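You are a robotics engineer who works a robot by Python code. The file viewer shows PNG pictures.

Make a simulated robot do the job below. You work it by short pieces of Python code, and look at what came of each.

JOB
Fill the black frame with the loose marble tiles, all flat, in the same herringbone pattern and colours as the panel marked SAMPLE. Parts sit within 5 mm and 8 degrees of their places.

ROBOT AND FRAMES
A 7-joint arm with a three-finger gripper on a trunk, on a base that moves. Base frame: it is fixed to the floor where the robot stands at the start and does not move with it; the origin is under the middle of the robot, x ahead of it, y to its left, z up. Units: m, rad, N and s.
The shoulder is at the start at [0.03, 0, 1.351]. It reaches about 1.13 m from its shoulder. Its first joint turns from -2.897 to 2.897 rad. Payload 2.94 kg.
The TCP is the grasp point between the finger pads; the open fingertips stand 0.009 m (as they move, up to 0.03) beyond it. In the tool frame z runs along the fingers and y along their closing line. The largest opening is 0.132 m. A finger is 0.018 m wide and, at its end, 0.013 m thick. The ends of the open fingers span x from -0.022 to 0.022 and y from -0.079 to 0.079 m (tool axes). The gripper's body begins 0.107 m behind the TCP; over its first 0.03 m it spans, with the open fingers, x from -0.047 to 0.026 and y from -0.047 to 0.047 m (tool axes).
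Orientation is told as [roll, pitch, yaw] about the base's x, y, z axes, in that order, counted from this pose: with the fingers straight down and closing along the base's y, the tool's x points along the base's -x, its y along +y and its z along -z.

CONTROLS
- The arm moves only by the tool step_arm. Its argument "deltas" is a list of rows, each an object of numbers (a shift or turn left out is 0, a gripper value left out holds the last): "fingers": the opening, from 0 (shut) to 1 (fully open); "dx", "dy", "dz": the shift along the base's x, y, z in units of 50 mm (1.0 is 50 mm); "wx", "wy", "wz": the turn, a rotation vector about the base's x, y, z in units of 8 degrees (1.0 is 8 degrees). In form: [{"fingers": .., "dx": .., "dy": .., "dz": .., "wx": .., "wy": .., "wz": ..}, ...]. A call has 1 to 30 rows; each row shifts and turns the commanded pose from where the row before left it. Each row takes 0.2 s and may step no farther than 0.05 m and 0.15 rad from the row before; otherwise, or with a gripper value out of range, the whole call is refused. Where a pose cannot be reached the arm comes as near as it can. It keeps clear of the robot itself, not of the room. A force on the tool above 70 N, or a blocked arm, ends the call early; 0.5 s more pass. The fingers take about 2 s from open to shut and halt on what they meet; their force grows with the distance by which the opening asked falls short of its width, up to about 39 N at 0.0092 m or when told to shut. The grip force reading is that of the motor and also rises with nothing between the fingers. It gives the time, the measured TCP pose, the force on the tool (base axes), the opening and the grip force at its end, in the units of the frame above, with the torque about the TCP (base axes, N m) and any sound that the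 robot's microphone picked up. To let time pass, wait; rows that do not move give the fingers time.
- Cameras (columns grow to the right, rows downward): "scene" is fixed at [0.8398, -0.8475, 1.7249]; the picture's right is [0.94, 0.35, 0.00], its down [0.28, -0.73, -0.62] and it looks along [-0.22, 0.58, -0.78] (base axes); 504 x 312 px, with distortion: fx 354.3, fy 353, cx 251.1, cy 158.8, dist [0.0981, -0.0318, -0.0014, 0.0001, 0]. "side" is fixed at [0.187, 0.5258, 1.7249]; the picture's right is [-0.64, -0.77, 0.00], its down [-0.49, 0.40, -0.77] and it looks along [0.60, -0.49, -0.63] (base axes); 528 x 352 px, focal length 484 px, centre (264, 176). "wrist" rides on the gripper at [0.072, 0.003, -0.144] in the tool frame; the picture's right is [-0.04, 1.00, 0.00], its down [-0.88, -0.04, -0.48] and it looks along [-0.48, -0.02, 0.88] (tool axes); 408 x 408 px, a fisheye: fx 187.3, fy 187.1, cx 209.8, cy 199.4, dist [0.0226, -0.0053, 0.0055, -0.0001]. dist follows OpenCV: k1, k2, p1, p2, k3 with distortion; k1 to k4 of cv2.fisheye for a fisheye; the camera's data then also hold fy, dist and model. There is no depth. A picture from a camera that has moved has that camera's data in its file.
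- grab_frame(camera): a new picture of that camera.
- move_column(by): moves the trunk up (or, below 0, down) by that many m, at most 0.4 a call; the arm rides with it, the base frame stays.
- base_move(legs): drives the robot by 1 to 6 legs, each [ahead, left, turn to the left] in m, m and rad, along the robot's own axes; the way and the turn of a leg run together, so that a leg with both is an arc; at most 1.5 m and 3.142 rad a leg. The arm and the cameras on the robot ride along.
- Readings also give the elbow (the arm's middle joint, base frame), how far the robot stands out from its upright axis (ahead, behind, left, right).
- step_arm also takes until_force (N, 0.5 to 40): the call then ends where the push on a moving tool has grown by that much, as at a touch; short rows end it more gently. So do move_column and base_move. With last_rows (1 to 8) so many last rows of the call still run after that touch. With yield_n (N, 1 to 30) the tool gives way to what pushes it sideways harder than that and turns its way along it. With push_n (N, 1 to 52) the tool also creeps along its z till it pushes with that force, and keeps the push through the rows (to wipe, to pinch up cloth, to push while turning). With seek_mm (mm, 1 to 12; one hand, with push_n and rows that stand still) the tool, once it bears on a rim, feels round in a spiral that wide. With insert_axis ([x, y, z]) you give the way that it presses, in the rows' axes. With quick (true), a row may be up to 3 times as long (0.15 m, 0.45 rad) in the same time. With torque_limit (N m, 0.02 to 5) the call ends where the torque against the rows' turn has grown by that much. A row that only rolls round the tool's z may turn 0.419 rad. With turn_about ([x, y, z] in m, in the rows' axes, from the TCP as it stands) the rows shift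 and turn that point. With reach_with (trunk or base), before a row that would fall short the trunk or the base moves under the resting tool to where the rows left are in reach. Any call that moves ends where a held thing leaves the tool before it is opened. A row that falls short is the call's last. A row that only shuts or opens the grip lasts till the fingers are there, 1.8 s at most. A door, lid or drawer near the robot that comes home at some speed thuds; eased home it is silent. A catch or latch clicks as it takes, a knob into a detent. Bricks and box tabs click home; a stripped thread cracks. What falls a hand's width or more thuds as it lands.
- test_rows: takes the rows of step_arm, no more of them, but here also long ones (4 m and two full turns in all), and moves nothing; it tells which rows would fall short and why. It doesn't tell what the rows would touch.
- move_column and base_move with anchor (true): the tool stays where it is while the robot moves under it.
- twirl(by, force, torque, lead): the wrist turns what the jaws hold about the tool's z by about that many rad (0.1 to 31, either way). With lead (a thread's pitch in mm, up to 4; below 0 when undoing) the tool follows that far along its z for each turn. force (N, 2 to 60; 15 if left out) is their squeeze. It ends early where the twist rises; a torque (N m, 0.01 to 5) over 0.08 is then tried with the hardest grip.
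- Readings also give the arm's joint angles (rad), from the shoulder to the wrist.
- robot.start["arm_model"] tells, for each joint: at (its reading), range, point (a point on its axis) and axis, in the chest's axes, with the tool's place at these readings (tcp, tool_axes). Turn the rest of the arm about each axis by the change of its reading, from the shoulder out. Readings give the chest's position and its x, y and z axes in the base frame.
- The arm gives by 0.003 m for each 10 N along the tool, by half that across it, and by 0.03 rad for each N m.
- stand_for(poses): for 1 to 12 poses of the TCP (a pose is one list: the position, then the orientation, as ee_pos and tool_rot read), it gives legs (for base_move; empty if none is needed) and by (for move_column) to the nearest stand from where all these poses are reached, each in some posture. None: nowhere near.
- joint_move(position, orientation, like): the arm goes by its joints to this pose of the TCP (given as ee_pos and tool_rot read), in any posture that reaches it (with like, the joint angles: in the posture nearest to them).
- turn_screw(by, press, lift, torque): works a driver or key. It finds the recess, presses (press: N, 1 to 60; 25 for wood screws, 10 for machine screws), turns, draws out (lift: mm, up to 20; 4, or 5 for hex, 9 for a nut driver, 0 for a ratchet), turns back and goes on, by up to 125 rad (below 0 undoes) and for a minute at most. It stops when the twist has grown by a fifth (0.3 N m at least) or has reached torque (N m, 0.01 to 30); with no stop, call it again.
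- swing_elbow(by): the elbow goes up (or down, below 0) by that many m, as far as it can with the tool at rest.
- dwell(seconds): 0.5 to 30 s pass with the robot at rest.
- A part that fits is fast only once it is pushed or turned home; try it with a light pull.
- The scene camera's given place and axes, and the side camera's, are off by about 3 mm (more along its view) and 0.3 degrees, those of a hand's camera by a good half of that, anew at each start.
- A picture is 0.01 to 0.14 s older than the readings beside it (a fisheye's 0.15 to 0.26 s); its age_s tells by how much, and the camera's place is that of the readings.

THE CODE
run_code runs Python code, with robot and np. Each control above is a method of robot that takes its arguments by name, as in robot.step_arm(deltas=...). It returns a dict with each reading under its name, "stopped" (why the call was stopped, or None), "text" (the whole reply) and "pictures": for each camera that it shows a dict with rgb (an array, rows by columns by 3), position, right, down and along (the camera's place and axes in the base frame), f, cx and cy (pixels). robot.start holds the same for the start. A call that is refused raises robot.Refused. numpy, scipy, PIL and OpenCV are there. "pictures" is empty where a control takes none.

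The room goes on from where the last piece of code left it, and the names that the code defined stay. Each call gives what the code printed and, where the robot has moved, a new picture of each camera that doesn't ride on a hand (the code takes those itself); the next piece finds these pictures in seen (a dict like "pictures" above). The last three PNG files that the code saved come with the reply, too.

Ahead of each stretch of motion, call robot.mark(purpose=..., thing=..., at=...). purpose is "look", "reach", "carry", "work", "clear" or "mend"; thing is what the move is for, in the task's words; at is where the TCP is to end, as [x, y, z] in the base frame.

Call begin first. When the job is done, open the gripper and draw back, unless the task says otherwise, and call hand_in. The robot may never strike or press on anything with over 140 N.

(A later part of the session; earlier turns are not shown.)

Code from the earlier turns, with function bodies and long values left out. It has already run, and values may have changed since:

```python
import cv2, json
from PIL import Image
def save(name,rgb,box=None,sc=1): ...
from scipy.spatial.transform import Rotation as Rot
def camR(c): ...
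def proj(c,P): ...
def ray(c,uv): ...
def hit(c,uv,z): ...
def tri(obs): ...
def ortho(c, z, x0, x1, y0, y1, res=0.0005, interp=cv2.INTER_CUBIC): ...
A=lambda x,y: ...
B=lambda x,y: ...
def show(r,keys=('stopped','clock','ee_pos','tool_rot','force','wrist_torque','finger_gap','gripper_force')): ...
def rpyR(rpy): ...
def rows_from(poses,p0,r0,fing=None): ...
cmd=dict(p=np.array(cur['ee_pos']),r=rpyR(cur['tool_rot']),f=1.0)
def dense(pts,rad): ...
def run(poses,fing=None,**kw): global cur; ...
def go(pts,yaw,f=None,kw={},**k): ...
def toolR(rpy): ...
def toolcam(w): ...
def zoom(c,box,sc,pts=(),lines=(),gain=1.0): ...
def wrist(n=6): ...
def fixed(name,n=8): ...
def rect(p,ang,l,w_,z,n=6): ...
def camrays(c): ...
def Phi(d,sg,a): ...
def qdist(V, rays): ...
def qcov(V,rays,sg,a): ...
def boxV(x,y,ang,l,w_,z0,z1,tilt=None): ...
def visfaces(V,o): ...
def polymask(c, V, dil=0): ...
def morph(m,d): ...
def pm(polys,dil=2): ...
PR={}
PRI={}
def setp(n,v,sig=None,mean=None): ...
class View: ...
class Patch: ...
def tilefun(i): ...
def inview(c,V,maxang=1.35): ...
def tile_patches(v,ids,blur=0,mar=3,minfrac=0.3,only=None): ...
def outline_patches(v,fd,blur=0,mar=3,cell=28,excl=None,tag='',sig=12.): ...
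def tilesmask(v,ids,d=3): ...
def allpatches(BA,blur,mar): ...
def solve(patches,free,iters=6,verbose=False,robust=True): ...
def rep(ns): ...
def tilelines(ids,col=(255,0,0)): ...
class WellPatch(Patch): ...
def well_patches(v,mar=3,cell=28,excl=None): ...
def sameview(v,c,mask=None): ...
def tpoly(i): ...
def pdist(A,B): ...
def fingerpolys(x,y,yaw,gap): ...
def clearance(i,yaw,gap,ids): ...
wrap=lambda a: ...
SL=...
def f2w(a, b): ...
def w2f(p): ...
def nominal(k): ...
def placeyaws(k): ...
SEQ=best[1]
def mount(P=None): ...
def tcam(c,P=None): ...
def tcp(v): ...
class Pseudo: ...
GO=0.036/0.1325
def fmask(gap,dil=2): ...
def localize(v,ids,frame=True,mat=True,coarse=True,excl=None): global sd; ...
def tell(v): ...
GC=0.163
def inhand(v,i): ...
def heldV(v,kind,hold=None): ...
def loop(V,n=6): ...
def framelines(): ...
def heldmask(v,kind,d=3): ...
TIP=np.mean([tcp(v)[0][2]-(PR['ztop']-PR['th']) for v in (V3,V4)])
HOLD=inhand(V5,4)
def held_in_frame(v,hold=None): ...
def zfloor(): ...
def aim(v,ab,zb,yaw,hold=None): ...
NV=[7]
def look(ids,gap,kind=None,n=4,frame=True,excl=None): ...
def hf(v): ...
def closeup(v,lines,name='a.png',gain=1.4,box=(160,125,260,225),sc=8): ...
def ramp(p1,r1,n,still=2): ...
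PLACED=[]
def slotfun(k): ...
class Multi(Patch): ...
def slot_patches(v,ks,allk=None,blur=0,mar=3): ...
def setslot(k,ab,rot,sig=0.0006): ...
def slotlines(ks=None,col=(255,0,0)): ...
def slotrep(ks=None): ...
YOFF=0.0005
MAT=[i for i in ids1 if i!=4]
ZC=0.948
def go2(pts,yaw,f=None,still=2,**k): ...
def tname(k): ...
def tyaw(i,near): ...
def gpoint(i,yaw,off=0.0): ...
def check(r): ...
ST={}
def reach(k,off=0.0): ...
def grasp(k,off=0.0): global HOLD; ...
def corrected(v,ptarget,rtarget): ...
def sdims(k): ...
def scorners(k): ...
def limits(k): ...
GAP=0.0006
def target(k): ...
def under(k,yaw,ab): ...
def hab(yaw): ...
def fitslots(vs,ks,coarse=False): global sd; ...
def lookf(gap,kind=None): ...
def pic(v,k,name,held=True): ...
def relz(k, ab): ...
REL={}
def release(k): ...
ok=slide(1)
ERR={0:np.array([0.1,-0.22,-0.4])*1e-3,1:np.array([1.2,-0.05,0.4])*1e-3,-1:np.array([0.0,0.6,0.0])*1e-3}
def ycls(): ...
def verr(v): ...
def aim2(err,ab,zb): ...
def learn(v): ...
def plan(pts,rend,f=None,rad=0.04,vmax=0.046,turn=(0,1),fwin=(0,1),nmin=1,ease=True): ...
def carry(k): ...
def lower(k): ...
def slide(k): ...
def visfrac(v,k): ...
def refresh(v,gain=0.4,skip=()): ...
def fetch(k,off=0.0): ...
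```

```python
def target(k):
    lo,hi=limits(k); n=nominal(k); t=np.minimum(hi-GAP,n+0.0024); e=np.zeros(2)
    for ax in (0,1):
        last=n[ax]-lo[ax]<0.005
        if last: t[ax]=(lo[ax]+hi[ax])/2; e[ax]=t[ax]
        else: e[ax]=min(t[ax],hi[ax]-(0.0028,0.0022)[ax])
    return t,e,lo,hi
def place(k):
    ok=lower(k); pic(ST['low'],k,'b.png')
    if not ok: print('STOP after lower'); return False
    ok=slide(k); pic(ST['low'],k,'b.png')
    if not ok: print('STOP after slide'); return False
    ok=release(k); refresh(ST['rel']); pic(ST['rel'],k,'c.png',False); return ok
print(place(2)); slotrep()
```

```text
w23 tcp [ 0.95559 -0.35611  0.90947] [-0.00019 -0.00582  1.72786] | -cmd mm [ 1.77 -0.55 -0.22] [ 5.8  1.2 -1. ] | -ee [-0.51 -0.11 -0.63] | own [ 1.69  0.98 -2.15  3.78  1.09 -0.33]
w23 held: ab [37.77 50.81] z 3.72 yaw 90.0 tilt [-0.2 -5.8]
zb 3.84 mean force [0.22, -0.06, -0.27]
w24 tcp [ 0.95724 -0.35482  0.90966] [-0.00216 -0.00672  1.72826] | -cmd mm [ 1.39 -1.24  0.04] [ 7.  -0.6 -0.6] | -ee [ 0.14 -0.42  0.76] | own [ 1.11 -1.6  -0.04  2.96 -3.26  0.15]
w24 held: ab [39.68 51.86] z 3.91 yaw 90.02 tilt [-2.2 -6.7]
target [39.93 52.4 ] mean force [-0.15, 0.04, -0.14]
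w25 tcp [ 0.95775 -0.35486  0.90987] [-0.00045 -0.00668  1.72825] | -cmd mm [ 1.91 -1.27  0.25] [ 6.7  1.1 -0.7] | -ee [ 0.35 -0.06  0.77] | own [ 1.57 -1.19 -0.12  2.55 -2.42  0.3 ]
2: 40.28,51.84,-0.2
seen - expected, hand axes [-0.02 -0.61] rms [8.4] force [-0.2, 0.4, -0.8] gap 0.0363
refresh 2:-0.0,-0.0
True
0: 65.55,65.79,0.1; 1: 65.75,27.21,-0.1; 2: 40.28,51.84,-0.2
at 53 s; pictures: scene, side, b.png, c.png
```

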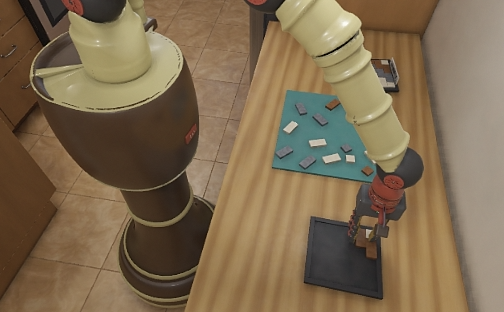

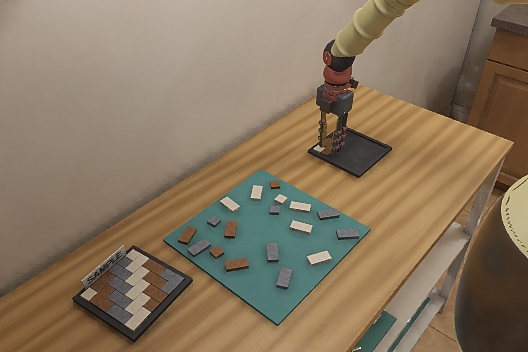

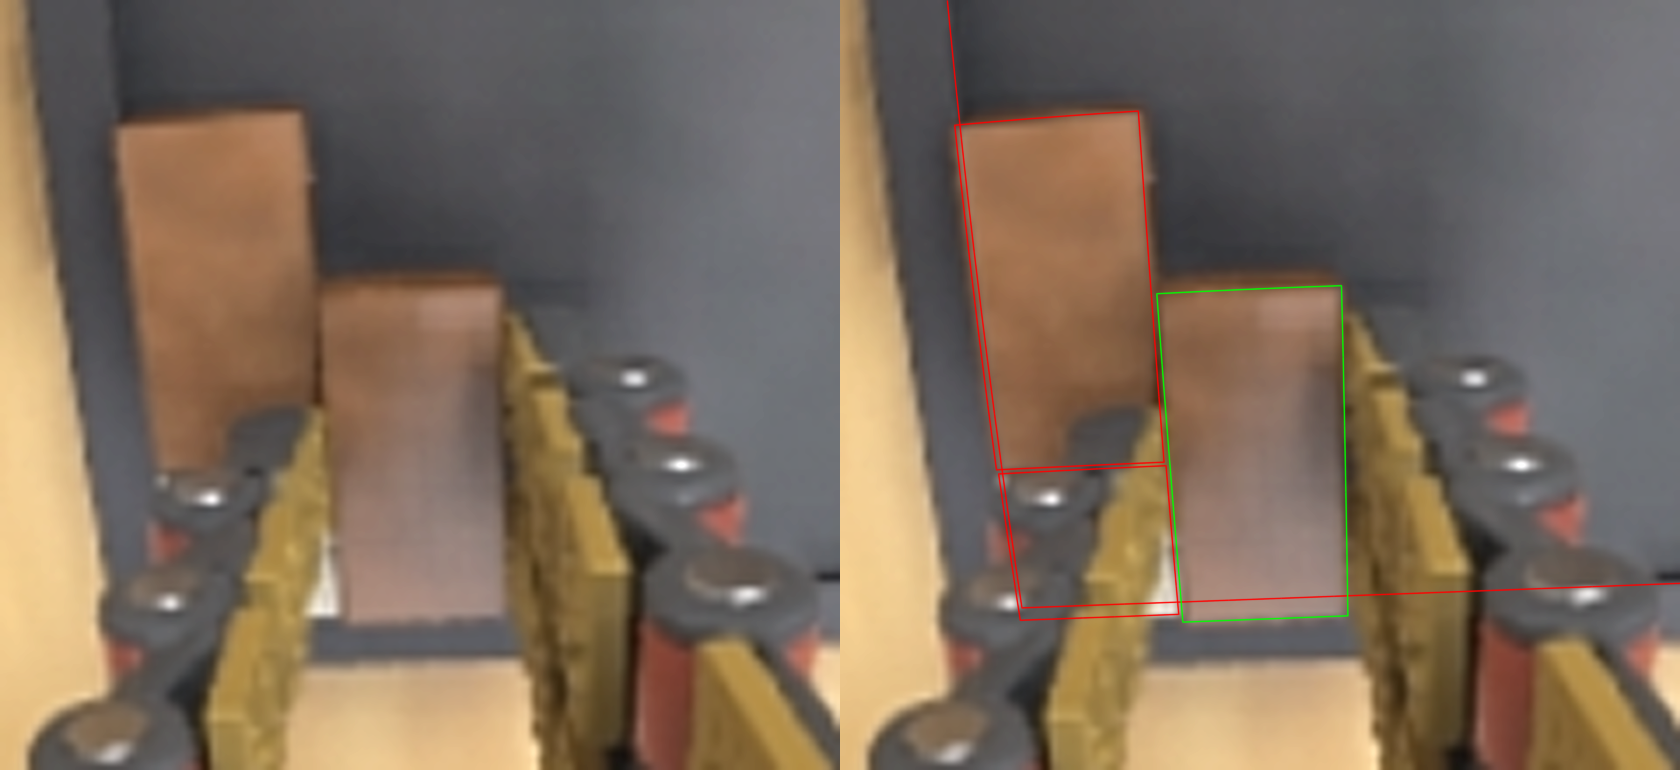

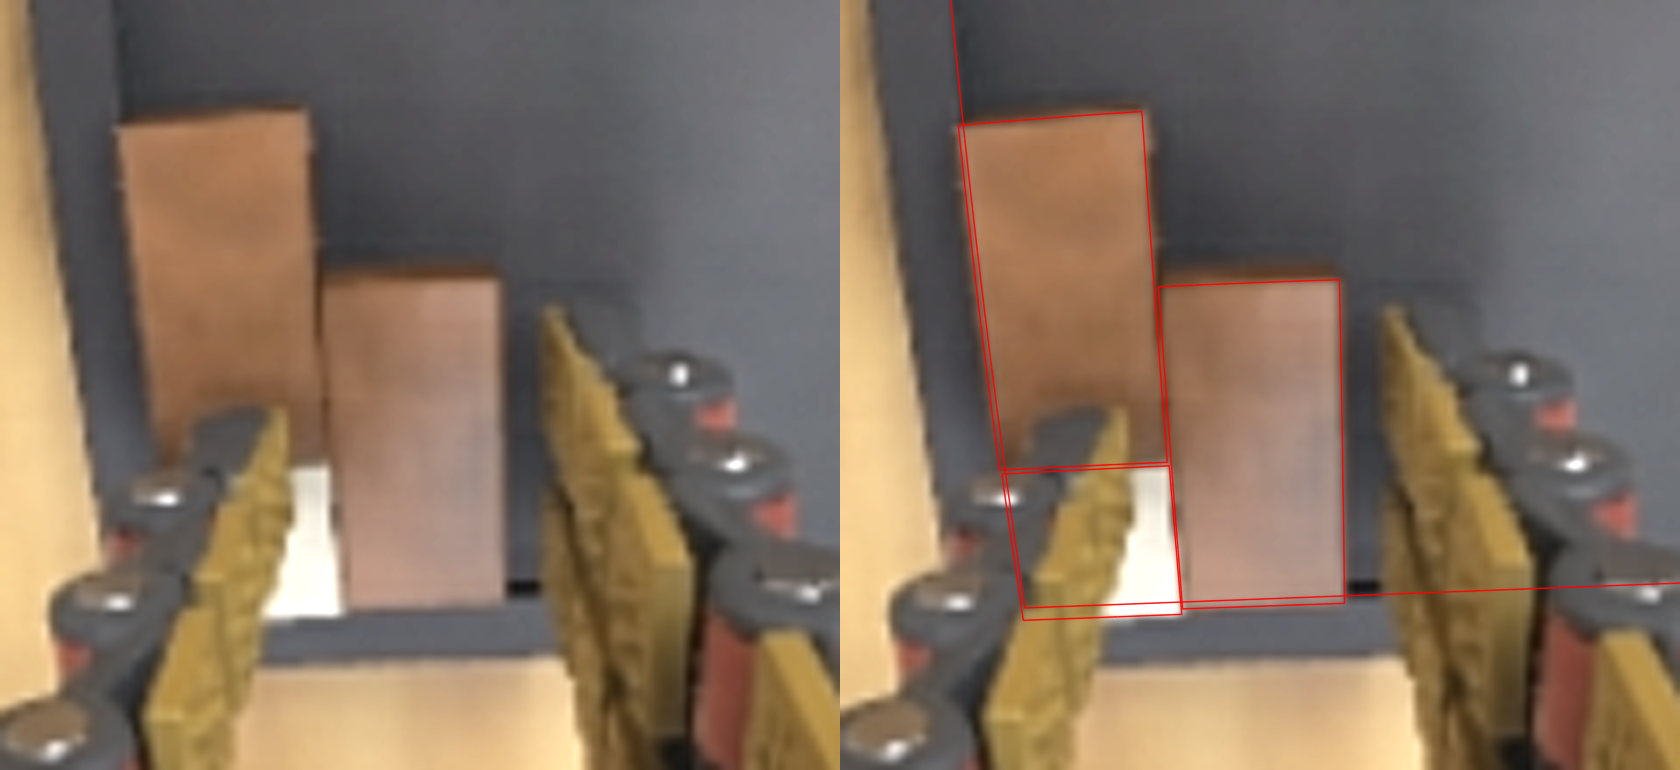

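```python
GD=[]
def materr(yaw):
    base=np.array([0.3+1.1*max(0,np.sin(yaw))**2,-0.2,0.45])*1e-3
    if GD:
        w_=np.array([np.exp(-(wrap(y-yaw)/0.7)**2) for y,_ in GD]); E=np.array([e for _,e in GD])
        return (base*1.0+w_@E)/(1.0+w_.sum())
    return base
DEPTH=0.0036
def grasp(k,off=0.0):
    global HOLD
    i,yg,yp,_=SEQ[k]; yaw=tyaw(i,yg); v=ST['hover']; rt=rpyR([0,0,yaw])
    pt=np.r_[gpoint(i,yaw,off),PR['ztop']-DEPTH+TIP]-rt.apply([0,YOFF,0])
    e0=materr(yaw); pc=pt-(e0+0.25*(verr(v)-e0)); rc=rt
    p0=cmd['p']; mid=lambda f,z:np.r_[p0[:2]+(pc-p0)[:2]*f,pc[2]+z]
    r=run([(mid(0.8,0.010),rc),(mid(1,0.004),rc),(mid(1,0.001),rc),(pc,rc),(pc,rc),(pc,rc)],[None,None,None,None,GC,GC]); check(r)
    MAT.remove(i)
    w=wrist(4); v=View(f'w{NV[0]}',w,fmask(0.024),st=0.001,sr=0.002); NV[0]+=1
    v.mask=v.mask|tilesmask(v,[i],4); v.ps=localize(v,MAT); v.ids=list(MAT); tell(v); ST['grasp']=v; GD.append((yaw,verr(v)))
    HOLD=inhand(v,i); HOLD[1]=YOFF; depth=PR['ztop']-(tcp(v)[0][2]-TIP)
    print('gap',r['finger_gap'],'grip',r['gripper_force'],'force',r['force'],'HOLD',(HOLD*1e3).round(2),'depth',round(depth*1e3,2))
    return 0.0235<r['finger_gap']<0.0265 and r['gripper_force']>6 and 0.0026<depth<0.0048
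def carry(k):
    i,yg,yp,_=SEQ[k]; yp=PR['fa']+np.round((yp-PR['fa'])/(np.pi/2))*np.pi/2; ST['yp']=yp
    t,e,lo,hi=target(k); ph,rc=aim2(ERR[ycls()],e,0.0135); p0=cmd['p']
    robot.mark(purpose='carry',thing=tname(k)+' to its place in the black frame',at=list(aim2(0,t,relz(k,t))[0]))
    r=go2([[p0[0],p0[1],ZC],[ph[0],ph[1],ZC],ph],rc,rad=0.025,vmax=0.045,turn=(0.08,0.88),still=2); check(r)
    v=lookf(0.024,SL[k][1]); ST['over']=v; tell(v); hf(v)
    print('gap',r['finger_gap'],'grip',r['gripper_force'],'target',(t*1e3).round(2),'entry',(e*1e3).round(2),'free',((hi-lo)*1e3).round(1),'nominal',(nominal(k)*1e3).round(1))
    d=(verr(v)-ERR[ycls()])*1e3
    return 0.0235<r['finger_gap']<0.0265 and r['gripper_force']>6 and abs(d[0])<2.6 and -4<d[1]<1.5 and abs(d[2])<2.5 and np.median([p.rms for p in v.ps])<11
def heldshift(k):
    # slip of the held tile between the grasp picture and the picture over the frame, from its top face
    out=[]
    for v in (ST['grasp'],ST['over']):
        c=v.cam(); V=heldV(v,SL[k][1]); ys=[]
        for end,sgn in (((0,3),1),((1,2),-1)):
            pts=np.linspace(V[end[0]],V[end[1]],9)[2:-2]; d=(V[0]-V[1]); d/=np.linalg.norm(d); s_=np.arange(-2.0,2.01,0.1)*1e-3; prof=[]
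            for t in s_:
                uv=proj(c,pts+d*t).astype(np.float32); prof.append(cv2.remap(v.img,uv[None,:,0],uv[None,:,1],cv2.INTER_LINEAR)[0].mean(0))
            gq=np.linalg.norm(np.array(prof)[5:]-np.array(prof)[:-5],axis=1)**3; ys.append((gq@((s_[5:]+s_[:-5])/2))/gq.sum())
        out.append(np.round(np.array(ys)*1e3,2))
    return out
def dotile(k,off=0.0):
    print('=== tile',k,SL[k])
    if not fetch(k,off): print('STOP in fetch'); return False
    print('ends (far, near) at grasp / over frame',heldshift(k))
    return place(k)
print(dotile(3)); slotrep()
```

```text
=== tile 3 ('B', 'S', 2, 0, 'S')
w26 tcp [ 0.94184 -0.12934  0.92097] [-0.00002 -0.00222  1.01581] | -cmd mm [ 1.33  0.92 -0.03] [ 1.9 -1.2  1. ] | -ee [-0.66  1.16  0.97] | own [-0.21  0.17 -1.49  3.38 -0.29 -1.69]
tile 5 refit mm/mrad [ 0.27 -0.11  1.94] rms 6.2 bad []
w27 tcp [ 0.94164 -0.13235  0.90584] [-0.00202 -0.00194  1.01571] | -cmd mm [ 1.69 -1.68  1.19] [ 0.6 -2.7 -0.3] | -ee [-1.06 -0.75  0.74] | own [ 0.95 -1.85  0.    2.74  0.32  0.33]
gap 0.0251 grip 11.5 force [0.8, 0.4, -0.6] HOLD [  1.14   0.5  -37.77] depth 2.74
w28 tcp [ 0.92838 -0.34924  0.91852] [-0.00378 -0.00144  1.7273 ] | -cmd mm [ 1.07 -2.01 -0.75] [ 2.  -3.  -1.6] | -ee [ 0.08 -0.44  0.02] | own [ 1.83 -0.72 -0.7   3.17 -2.42 -0.07]
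w28 held: ab [12.1  62.34] z 12.56 yaw 89.97 tilt [-3.8 -1.4]
gap 0.0251 grip 11.5 target [14.69 65.4 ] entry [12.49 63.8 ] free [ 81.3 132. ] nominal [13. 65.]
ends (far, near) at grasp / over frame [array([ 0.32, -0.54]), array([ 0.28, -0.08])]
w29 tcp [ 0.92897 -0.34786  0.90825] [-0.00144 -0.00084  1.72667] | -cmd mm [ 1.58 -0.78 -1.64] [ 1.1 -0.8 -2.2] | -ee [-0.63 -0.56  0.15] | own [-0.01 -0.   -1.42  1.8  -0.32  0.5 ]
w29 held: ab [12.82 63.6 ] z 2.29 yaw 89.93 tilt [-1.4 -0.8]
zb 3.63 mean force [0.07, -0.2, -0.29]
w30 tcp [ 0.93015 -0.34575  0.91022] [-0.00217  0.00042  1.72675] | -cmd mm [ 1.08 -0.68 -0.45] [-0.1 -1.7 -2.1] | -ee [ 0.25 -0.15  0.02] | own [ 0.95 -0.23  0.34  0.97 -1.83 -0.58]
w30 held: ab [14.34 65.45] z 4.26 yaw 89.93 tilt [-2.2  0.4]
target [14.69 65.4 ] mean force [-0.15, -0.01, 0.11]
w31 tcp [ 0.93023 -0.34512  0.91039] [-0.00179 -0.00054  1.72706] | -cmd mm [ 1.16 -0.06 -0.29] [ 0.8 -1.2 -1.8] | -ee [ 0.83 -0.12 -0.61] | own [ 0.03 -0.83 -0.76  0.57 -1.55  0.24]
3: 14.95,65.68,-0.4
seen - expected, hand axes [ 0.23 -0.61] rms [7.6] force [-0.4, -0.1, 0.6] gap 0.036
refresh 1:0.0,0.1 3:0.0,-0.0
True
0: 65.55,65.79,0.1; 1: 65.76,27.26,-0.3; 2: 40.28,51.84,-0.2; 3: 14.95,65.68,-0.4
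at 66 s; pictures: scene, side, a.png, b.png, c.png
```

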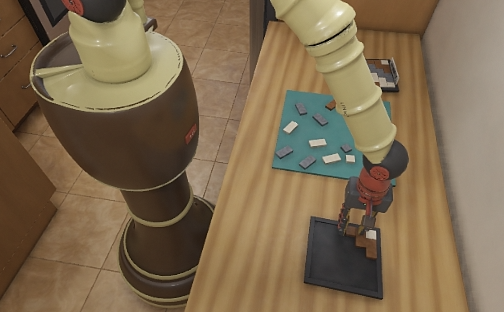

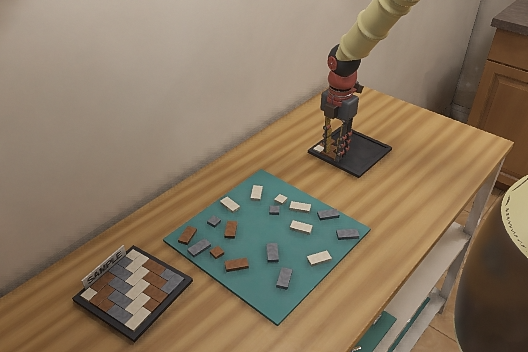

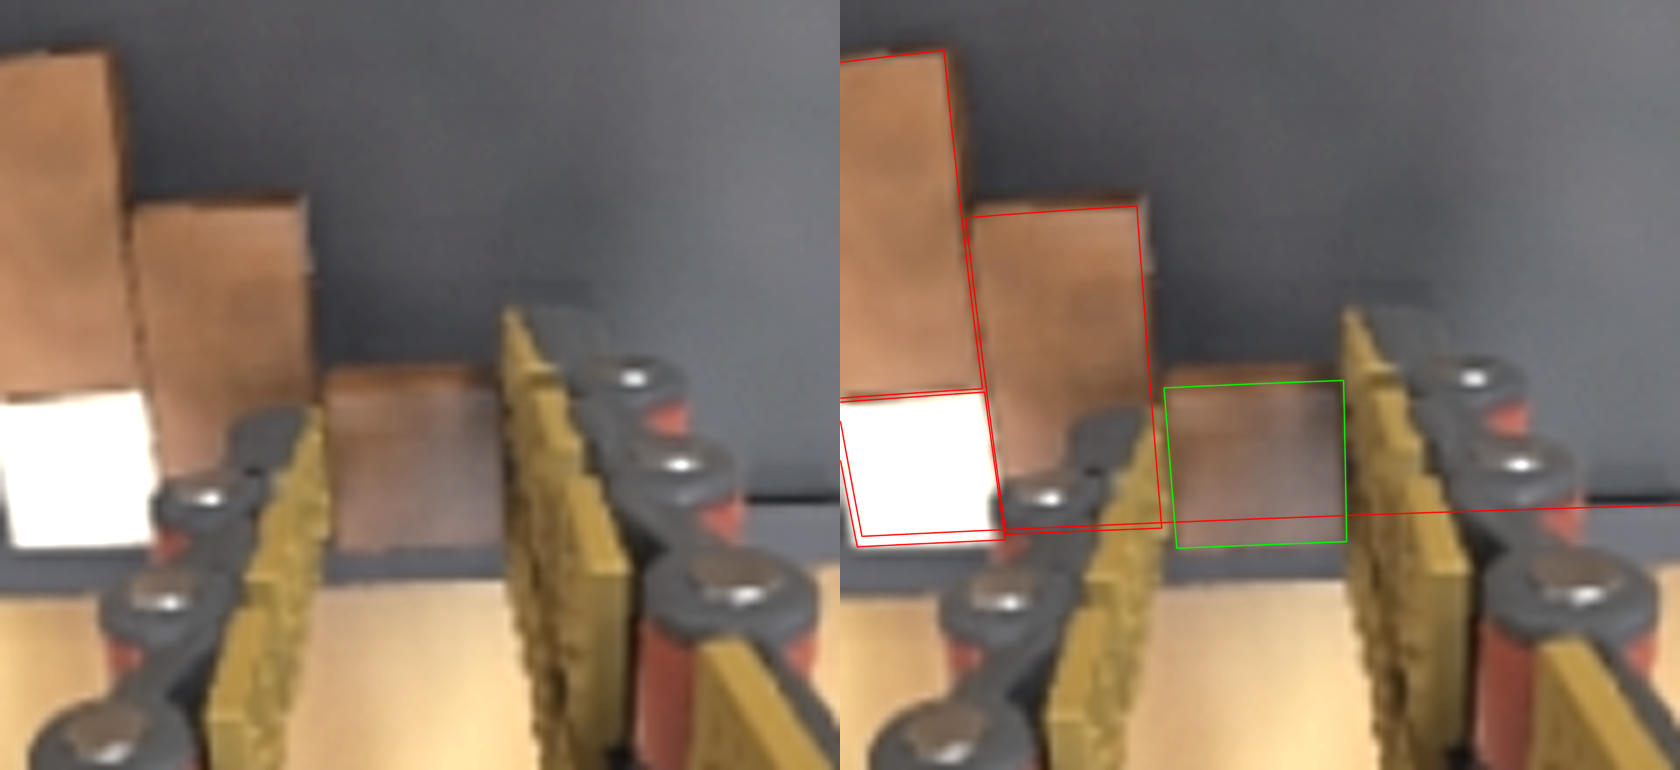

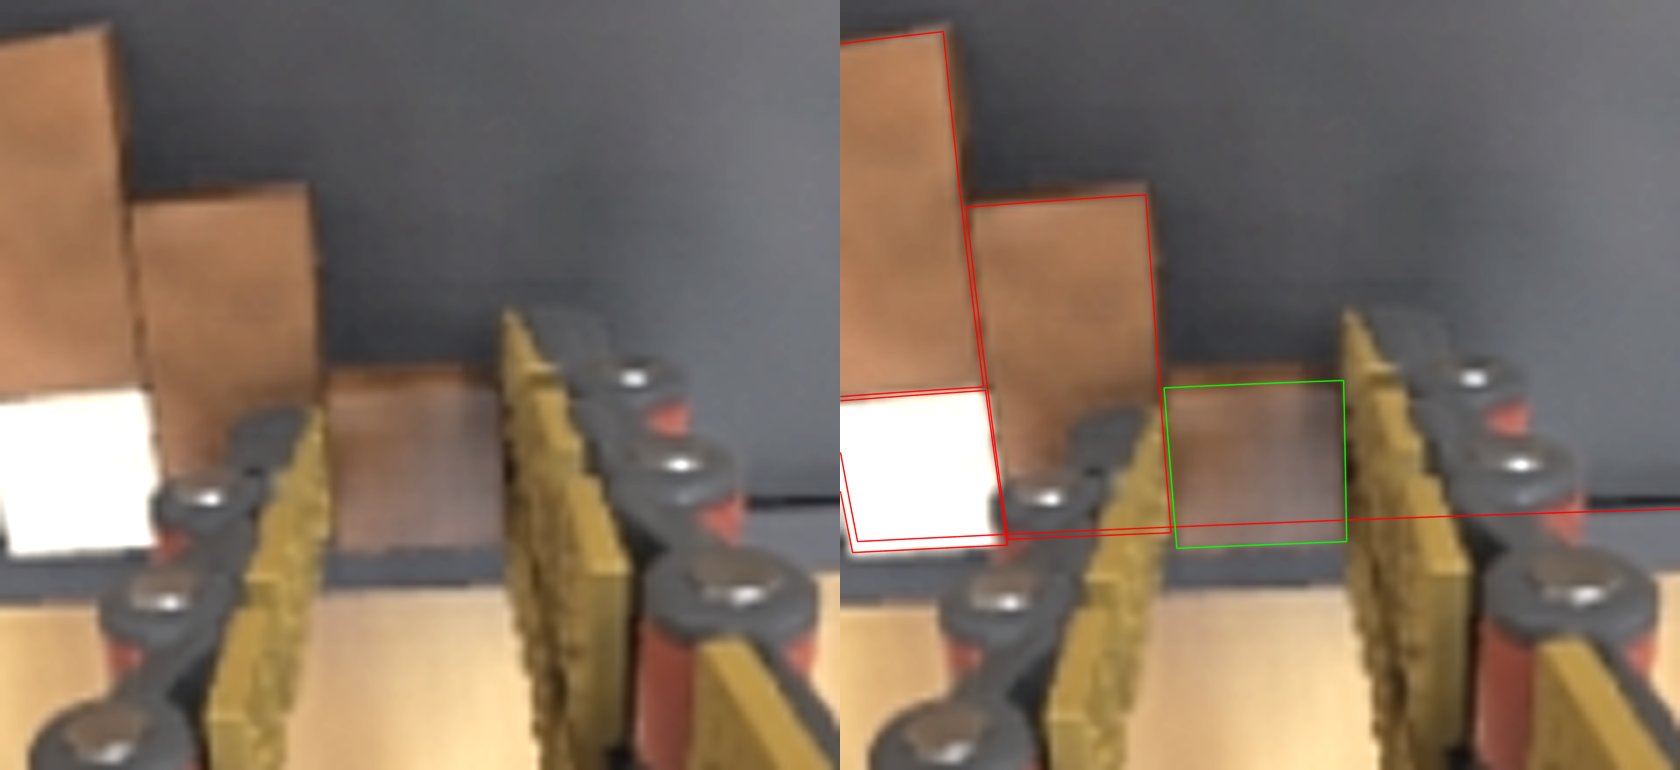

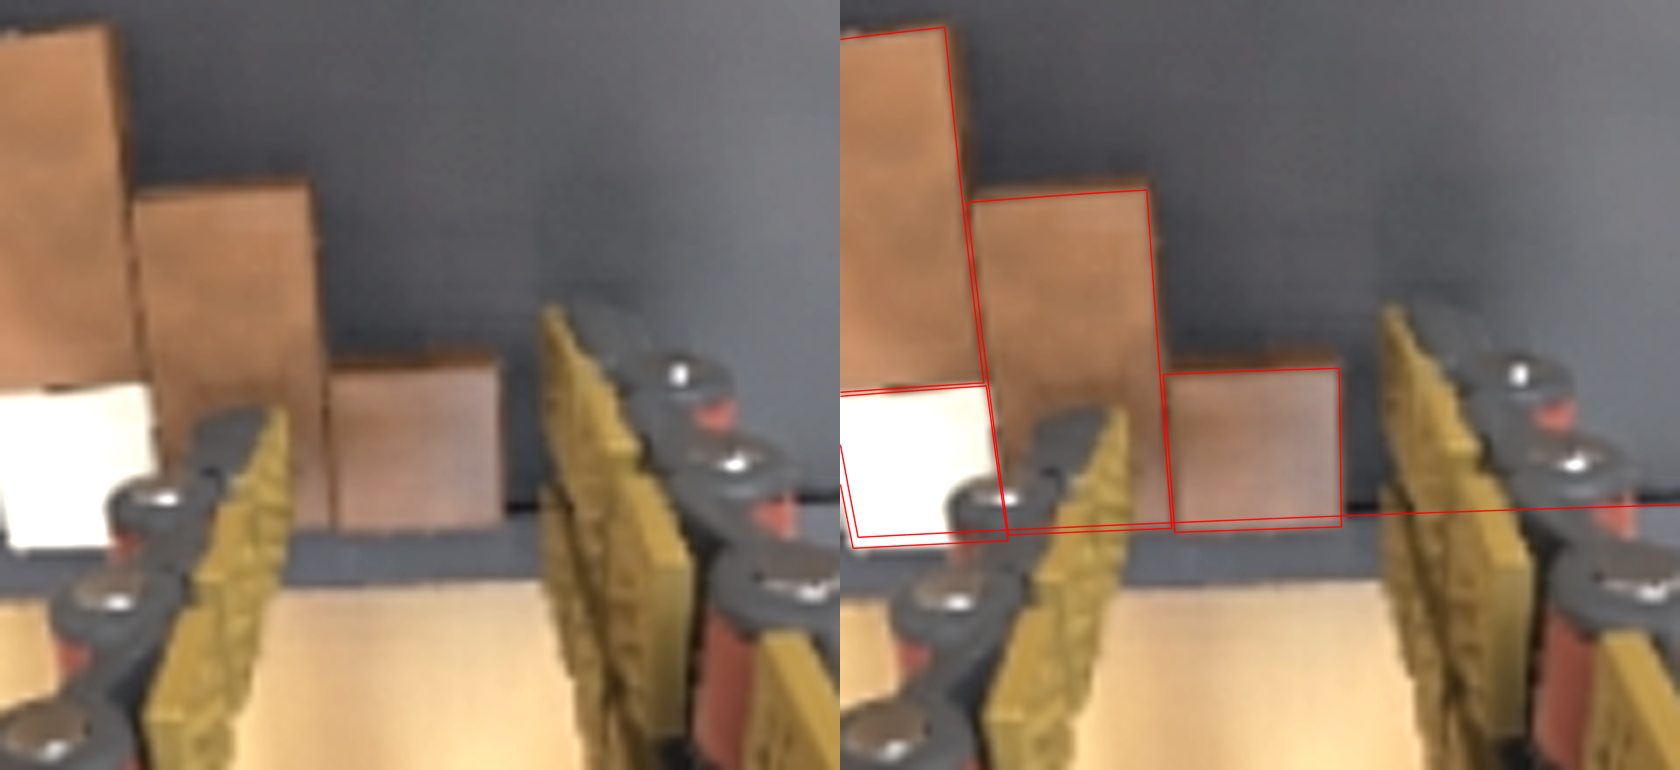

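```python
YOFF=0.00025; DEPTH=0.0039; GAP=0.0007
def target(k):
    lo,hi=limits(k); n=nominal(k); t=np.minimum(hi-GAP,n+0.0020); e=np.zeros(2)
    for ax in (0,1):
        last=n[ax]-lo[ax]<0.005
        if last: t[ax]=(lo[ax]+hi[ax])/2; e[ax]=t[ax]
        else: e[ax]=min(t[ax],hi[ax]-(0.0028,0.0022)[ax])
    return t,e,lo,hi
for k in (4,5):
    if not dotile(k): break
slotrep(); print({a:(b*1e3).round(2) for a,b in ERR.items()})
```

```text
=== tile 4 ('G', 'L', 3.5, 0, 'V')
w32 tcp [ 0.76674 -0.15963  0.92233] [-0.00118  0.00005  1.09167] | -cmd mm [-0.19 -0.13  1.33] [-0.6 -1.   1.2] | -ee [-1.96  0.17 -0.47] | own [1.33 0.14 0.53 1.58 1.17 3.01]
tile 17 refit mm/mrad [  0.15   0.27 -14.78] rms 7.5 bad []
w33 tcp [ 0.76722 -0.16024  0.90428] [-0.00051 -0.00142  1.08314] | -cmd mm [ 1.   -1.52  0.55] [ 1.  -1.1  1.5] | -ee [-0.58  0.96 -0.02] | own [ 0.88 -0.29 -0.22  0.15 -0.58 -0.26]
gap 0.0254 grip 11.9 force [0.0, -0.6, 1.2] HOLD [  0.65   0.25 -36.22] depth 4.3
w34 tcp [ 0.88829 -0.35395  0.91895] [ 0.00092 -0.0018   0.15609] | -cmd mm [-1.05 -1.19  0.65] [ 1.2 -1.1 -2. ] | -ee [-0.61 -0.45 -0.65] | own [ 0.76 -2.05 -1.86  4.64 -4.45  0.73]
w34 held: ab [-27.16  63.05] z 14.55 yaw -0.06 tilt [ 0.9 -1.8]
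gap 0.0254 grip 11.2 target [-24.   65.3] entry [-25.94  63.8 ] free [ 29.9 132. ] nominal [-26.  65.]
ends (far, near) at grasp / over frame [array([-0.15, -0.61]), array([-0.01, -0.45])]
w35 tcp [ 0.88958 -0.35318  0.90667] [ 0.00077 -0.00098  0.15682] | -cmd mm [-0.1  -0.52  0.8 ] [ 0.9 -0.3 -1.3] | -ee [-1.52  0.02 -0.23] | own [-0.33 -1.5  -1.89  2.98 -1.52  2.38]
w35 held: ab [-25.79  63.6 ] z 2.27 yaw -0.02 tilt [ 0.8 -1. ]
zb 0.98 mean force [0.69, 0.33, -0.26]
w36 tcp [ 0.89194 -0.35125  0.90581] [0.00003 0.00106 0.15664] | -cmd mm [ 0.79 -0.49  0.86] [-0.1  1.5 -1.5] | -ee [-0.76  0.15  0.11] | own [-0.59 -0.6  -0.91  4.01 -0.62  1.81]
w36 held: ab [-23.23  65.11] z 1.41 yaw -0.03 tilt [0.  1.1]
target [-24.   65.3] mean force [-0.18, -0.06, -0.4]
STOP after slide
0: 65.55,65.79,0.1; 1: 65.76,27.26,-0.3; 2: 40.28,51.84,-0.2; 3: 14.95,65.68,-0.4
{0: array([ 0.23, -0.34,  0.14]), 1: array([ 1.33, -0.57, -0.31]), -1: array([0. , 0.6, 0. ])}
at 77 s; pictures: scene, side, a.png, b.png
```

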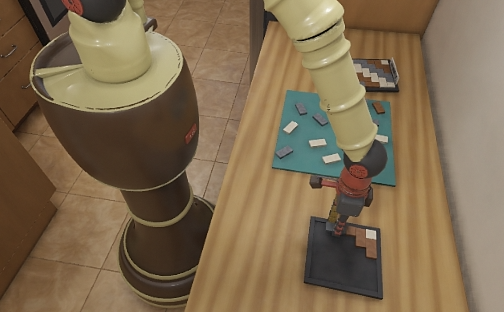

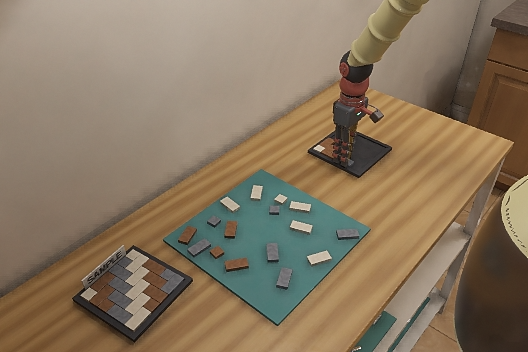

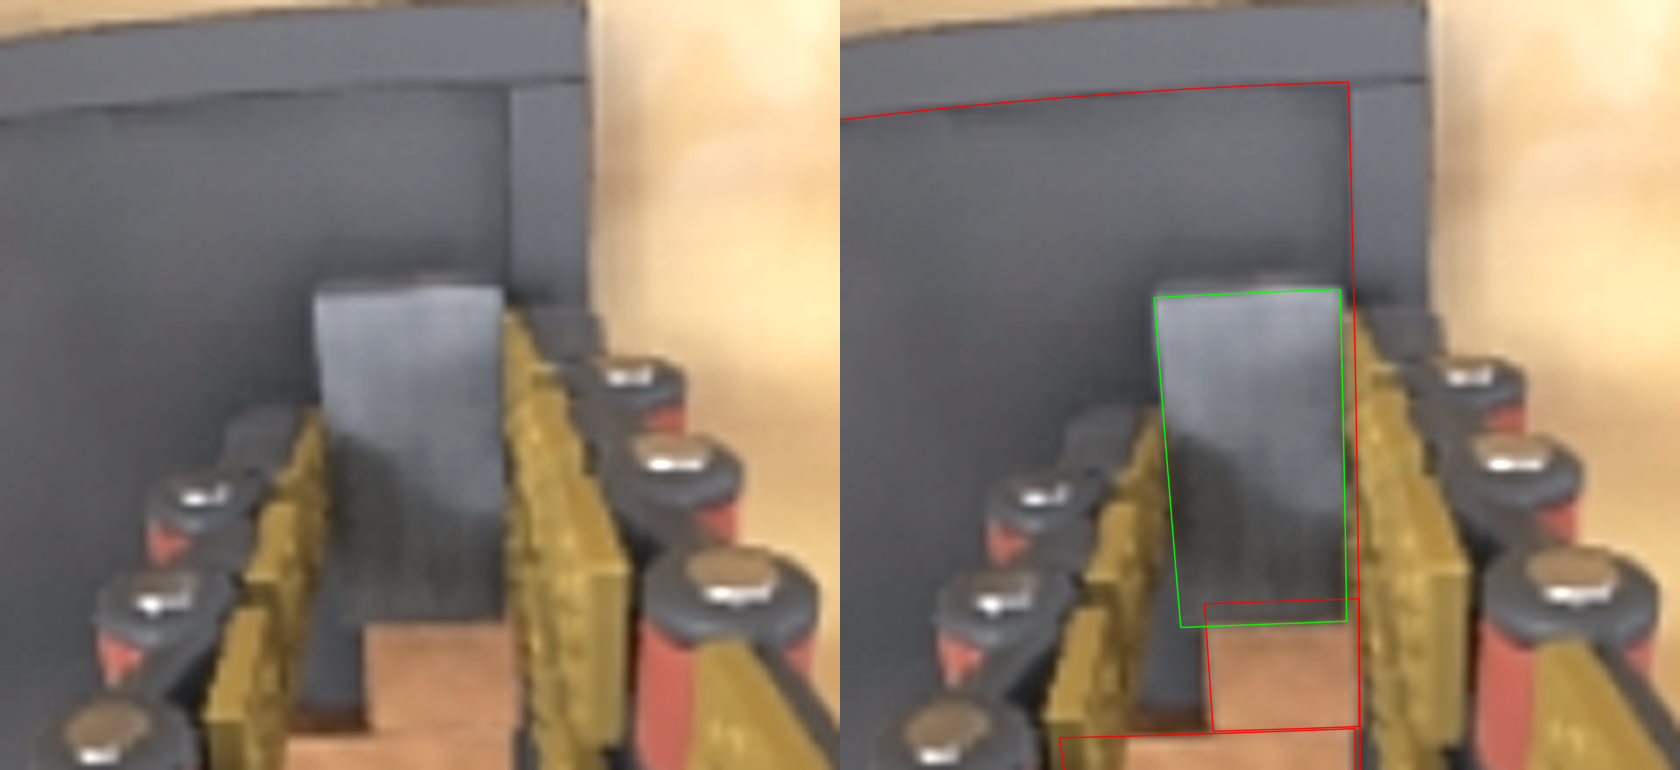

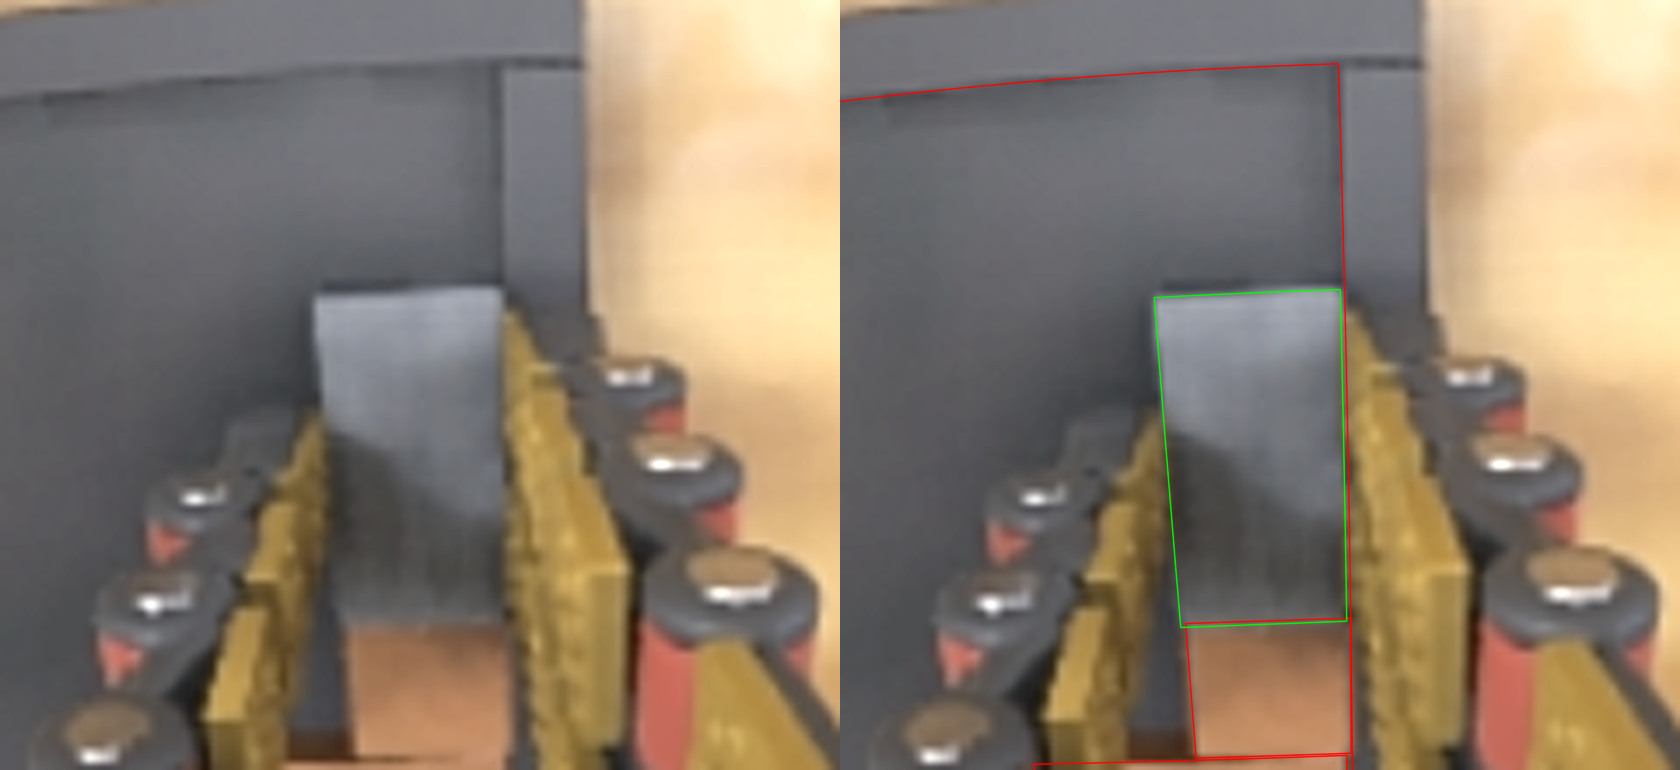

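```python
def slide(k):
    t,e,lo,hi=target(k); v=ST['low']; pc,rc=aim2(0.6*verr(v)+0.4*ERR[ycls()],t,ST['zb'])
    n=2 if np.linalg.norm(pc-cmd['p'])>0.001 else 1
    r=run(ramp(pc,rc,n,2)); check(r)
    v=lookf(0.024,SL[k][1]); ST['low']=v; tell(v); hf(v); print('target',(t*1e3).round(2),'mean force',r.get('mean force'))
    ab,z,_,_=held_in_frame(v); f=np.abs(r.get('mean force',r['force'])).max()<1.5
    if f: learn(v)
    return -0.0009<z-ST['zb']<0.0013 and (ab-t).min()>-0.0008 and (ab-t).max()<0.0011 and (hi-ab).min()>-0.0001 and (ab-lo).min()>0.0006 and f
ok=release(4); refresh(ST['rel']); print(ok)
if ok:
    for k in (5,6):
        if not dotile(k): break
slotrep(); print({a:(b*1e3).round(2) for a,b in ERR.items()})
```

```text
w37 tcp [ 0.89185 -0.35177  0.90517] [0.00113 0.0004  0.15694] | -cmd mm [ 0.7  -1.    0.22] [ 1.1  1.1 -1.2] | -ee [-0.25 -1.17  0.67] | own [-1.35 -0.81  0.21  5.22 -2.63  1.15]
4: -23.59,64.83,0.5
seen - expected, hand axes [-0.36 -0.28] rms [10.3] force [0.9, 0.6, -1.2] gap 0.036
refresh 0:0.7,-0.1 3:0.1,-0.3 4:-0.0,-0.0
True
=== tile 5 ('G', 'L', 2.5, 1, 'V')
w38 tcp [ 0.68764 -0.14757  0.92148] [ 0.00117 -0.00099  0.97492] | -cmd mm [-0.85 -0.79  0.48] [1.5 0.4 4.8] | -ee [-2.16 -0.37  1.18] | own [ 0.7  -1.19  0.12  2.68  2.    4.79]
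tile 20 refit mm/mrad [ -0.18   0.04 -11.32] rms 8.8 bad []
w39 tcp [ 0.68711 -0.14695  0.90534] [ 0.00084 -0.00354  0.96487] | -cmd mm [-0.74 -1.09  1.33] [ 3.4 -1.3  1.6] | -ee [-2.39 -0.65  1.74] | own [-0.45 -0.61  1.49  2.   -1.47  2.1 ]
gap 0.0253 grip 11.0 force [0.1, -0.7, 0.1] HOLD [  0.75   0.25 -37.28] depth 3.24
w40 tcp [ 0.91885 -0.37687  0.91835] [-0.00236 -0.00471  0.16244] | -cmd mm [ 0.64 -2.3  -0.47] [-1.6 -4.5  4.3] | -ee [ 0.25 -1.97 -0.65] | own [-0.31 -1.92  0.41  2.97 -0.36  1.13]
w40 held: ab [-0.34 35.52] z 12.89 yaw 0.31 tilt [-2.4 -4.7]
gap 0.0253 grip 11.4 target [ 1.49 39.11] entry [-0.61 37.61] free [ 55.2 105.8] nominal [ 0. 39.]
ends (far, near) at grasp / over frame [array([ 0.66, -0.47]), array([ 0.52, -0.02])]
w41 tcp [ 0.91865 -0.37472  0.91   ] [-0.00349 -0.0053   0.16271] | -cmd mm [ 0.55 -0.36  0.13] [-2.6 -5.3  4.6] | -ee [0.85 0.18 0.3 ] | own [-0.12 -1.15 -1.39 -0.83 -0.53  0.2 ]
w41 held: ab [-0.19 37.63] z 4.54 yaw 0.32 tilt [-3.5 -5.3]
zb 4.12 mean force [0.23, 0.31, -0.17]
w42 tcp [ 0.9205  -0.37345  0.90926] [-0.00295 -0.00427  0.1629 ] | -cmd mm [ 0.67 -0.71 -0.19] [-2.2 -4.2  4.8] | -ee [-0.9   0.55 -0.34] | own [-0.11 -0.15 -1.25  1.02 -1.99  1.09]
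w42 held: ab [ 1.8  38.62] z 3.8 yaw 0.33 tilt [-2.9 -4.3]
target [ 1.49 39.11] mean force [0.13, -0.52, -0.39]
w43 tcp [ 0.92044 -0.37414  0.90982] [-0.00082 -0.00396  0.1626 ] | -cmd mm [ 0.6  -1.4   0.37] [-0.2 -3.5  4.5] | -ee [-0.96  0.66  0.02] | own [-0.68 -2.01  0.24  3.46 -1.99  0.43]
5: 1.13,38.70,3.3
seen - expected, hand axes [-0.68  0.09] rms [10.1] force [0.2, 0.6, -0.2] gap 0.0361
refresh 5:-0.0,0.0
0: 65.81,65.76,-0.2; 1: 65.76,27.26,-0.3; 2: 40.28,51.84,-0.2; 3: 15.01,65.55,0.0; 4: -23.59,64.82,0.5; 5: 1.12,38.71,3.3
{0: array([ 0.4 , -0.44,  0.06]), 1: array([ 1.33, -0.57, -0.31]), -1: array([0. , 0.6, 0. ])}
at 92 s; pictures: scene, side, a.png, b.png, c.png
```

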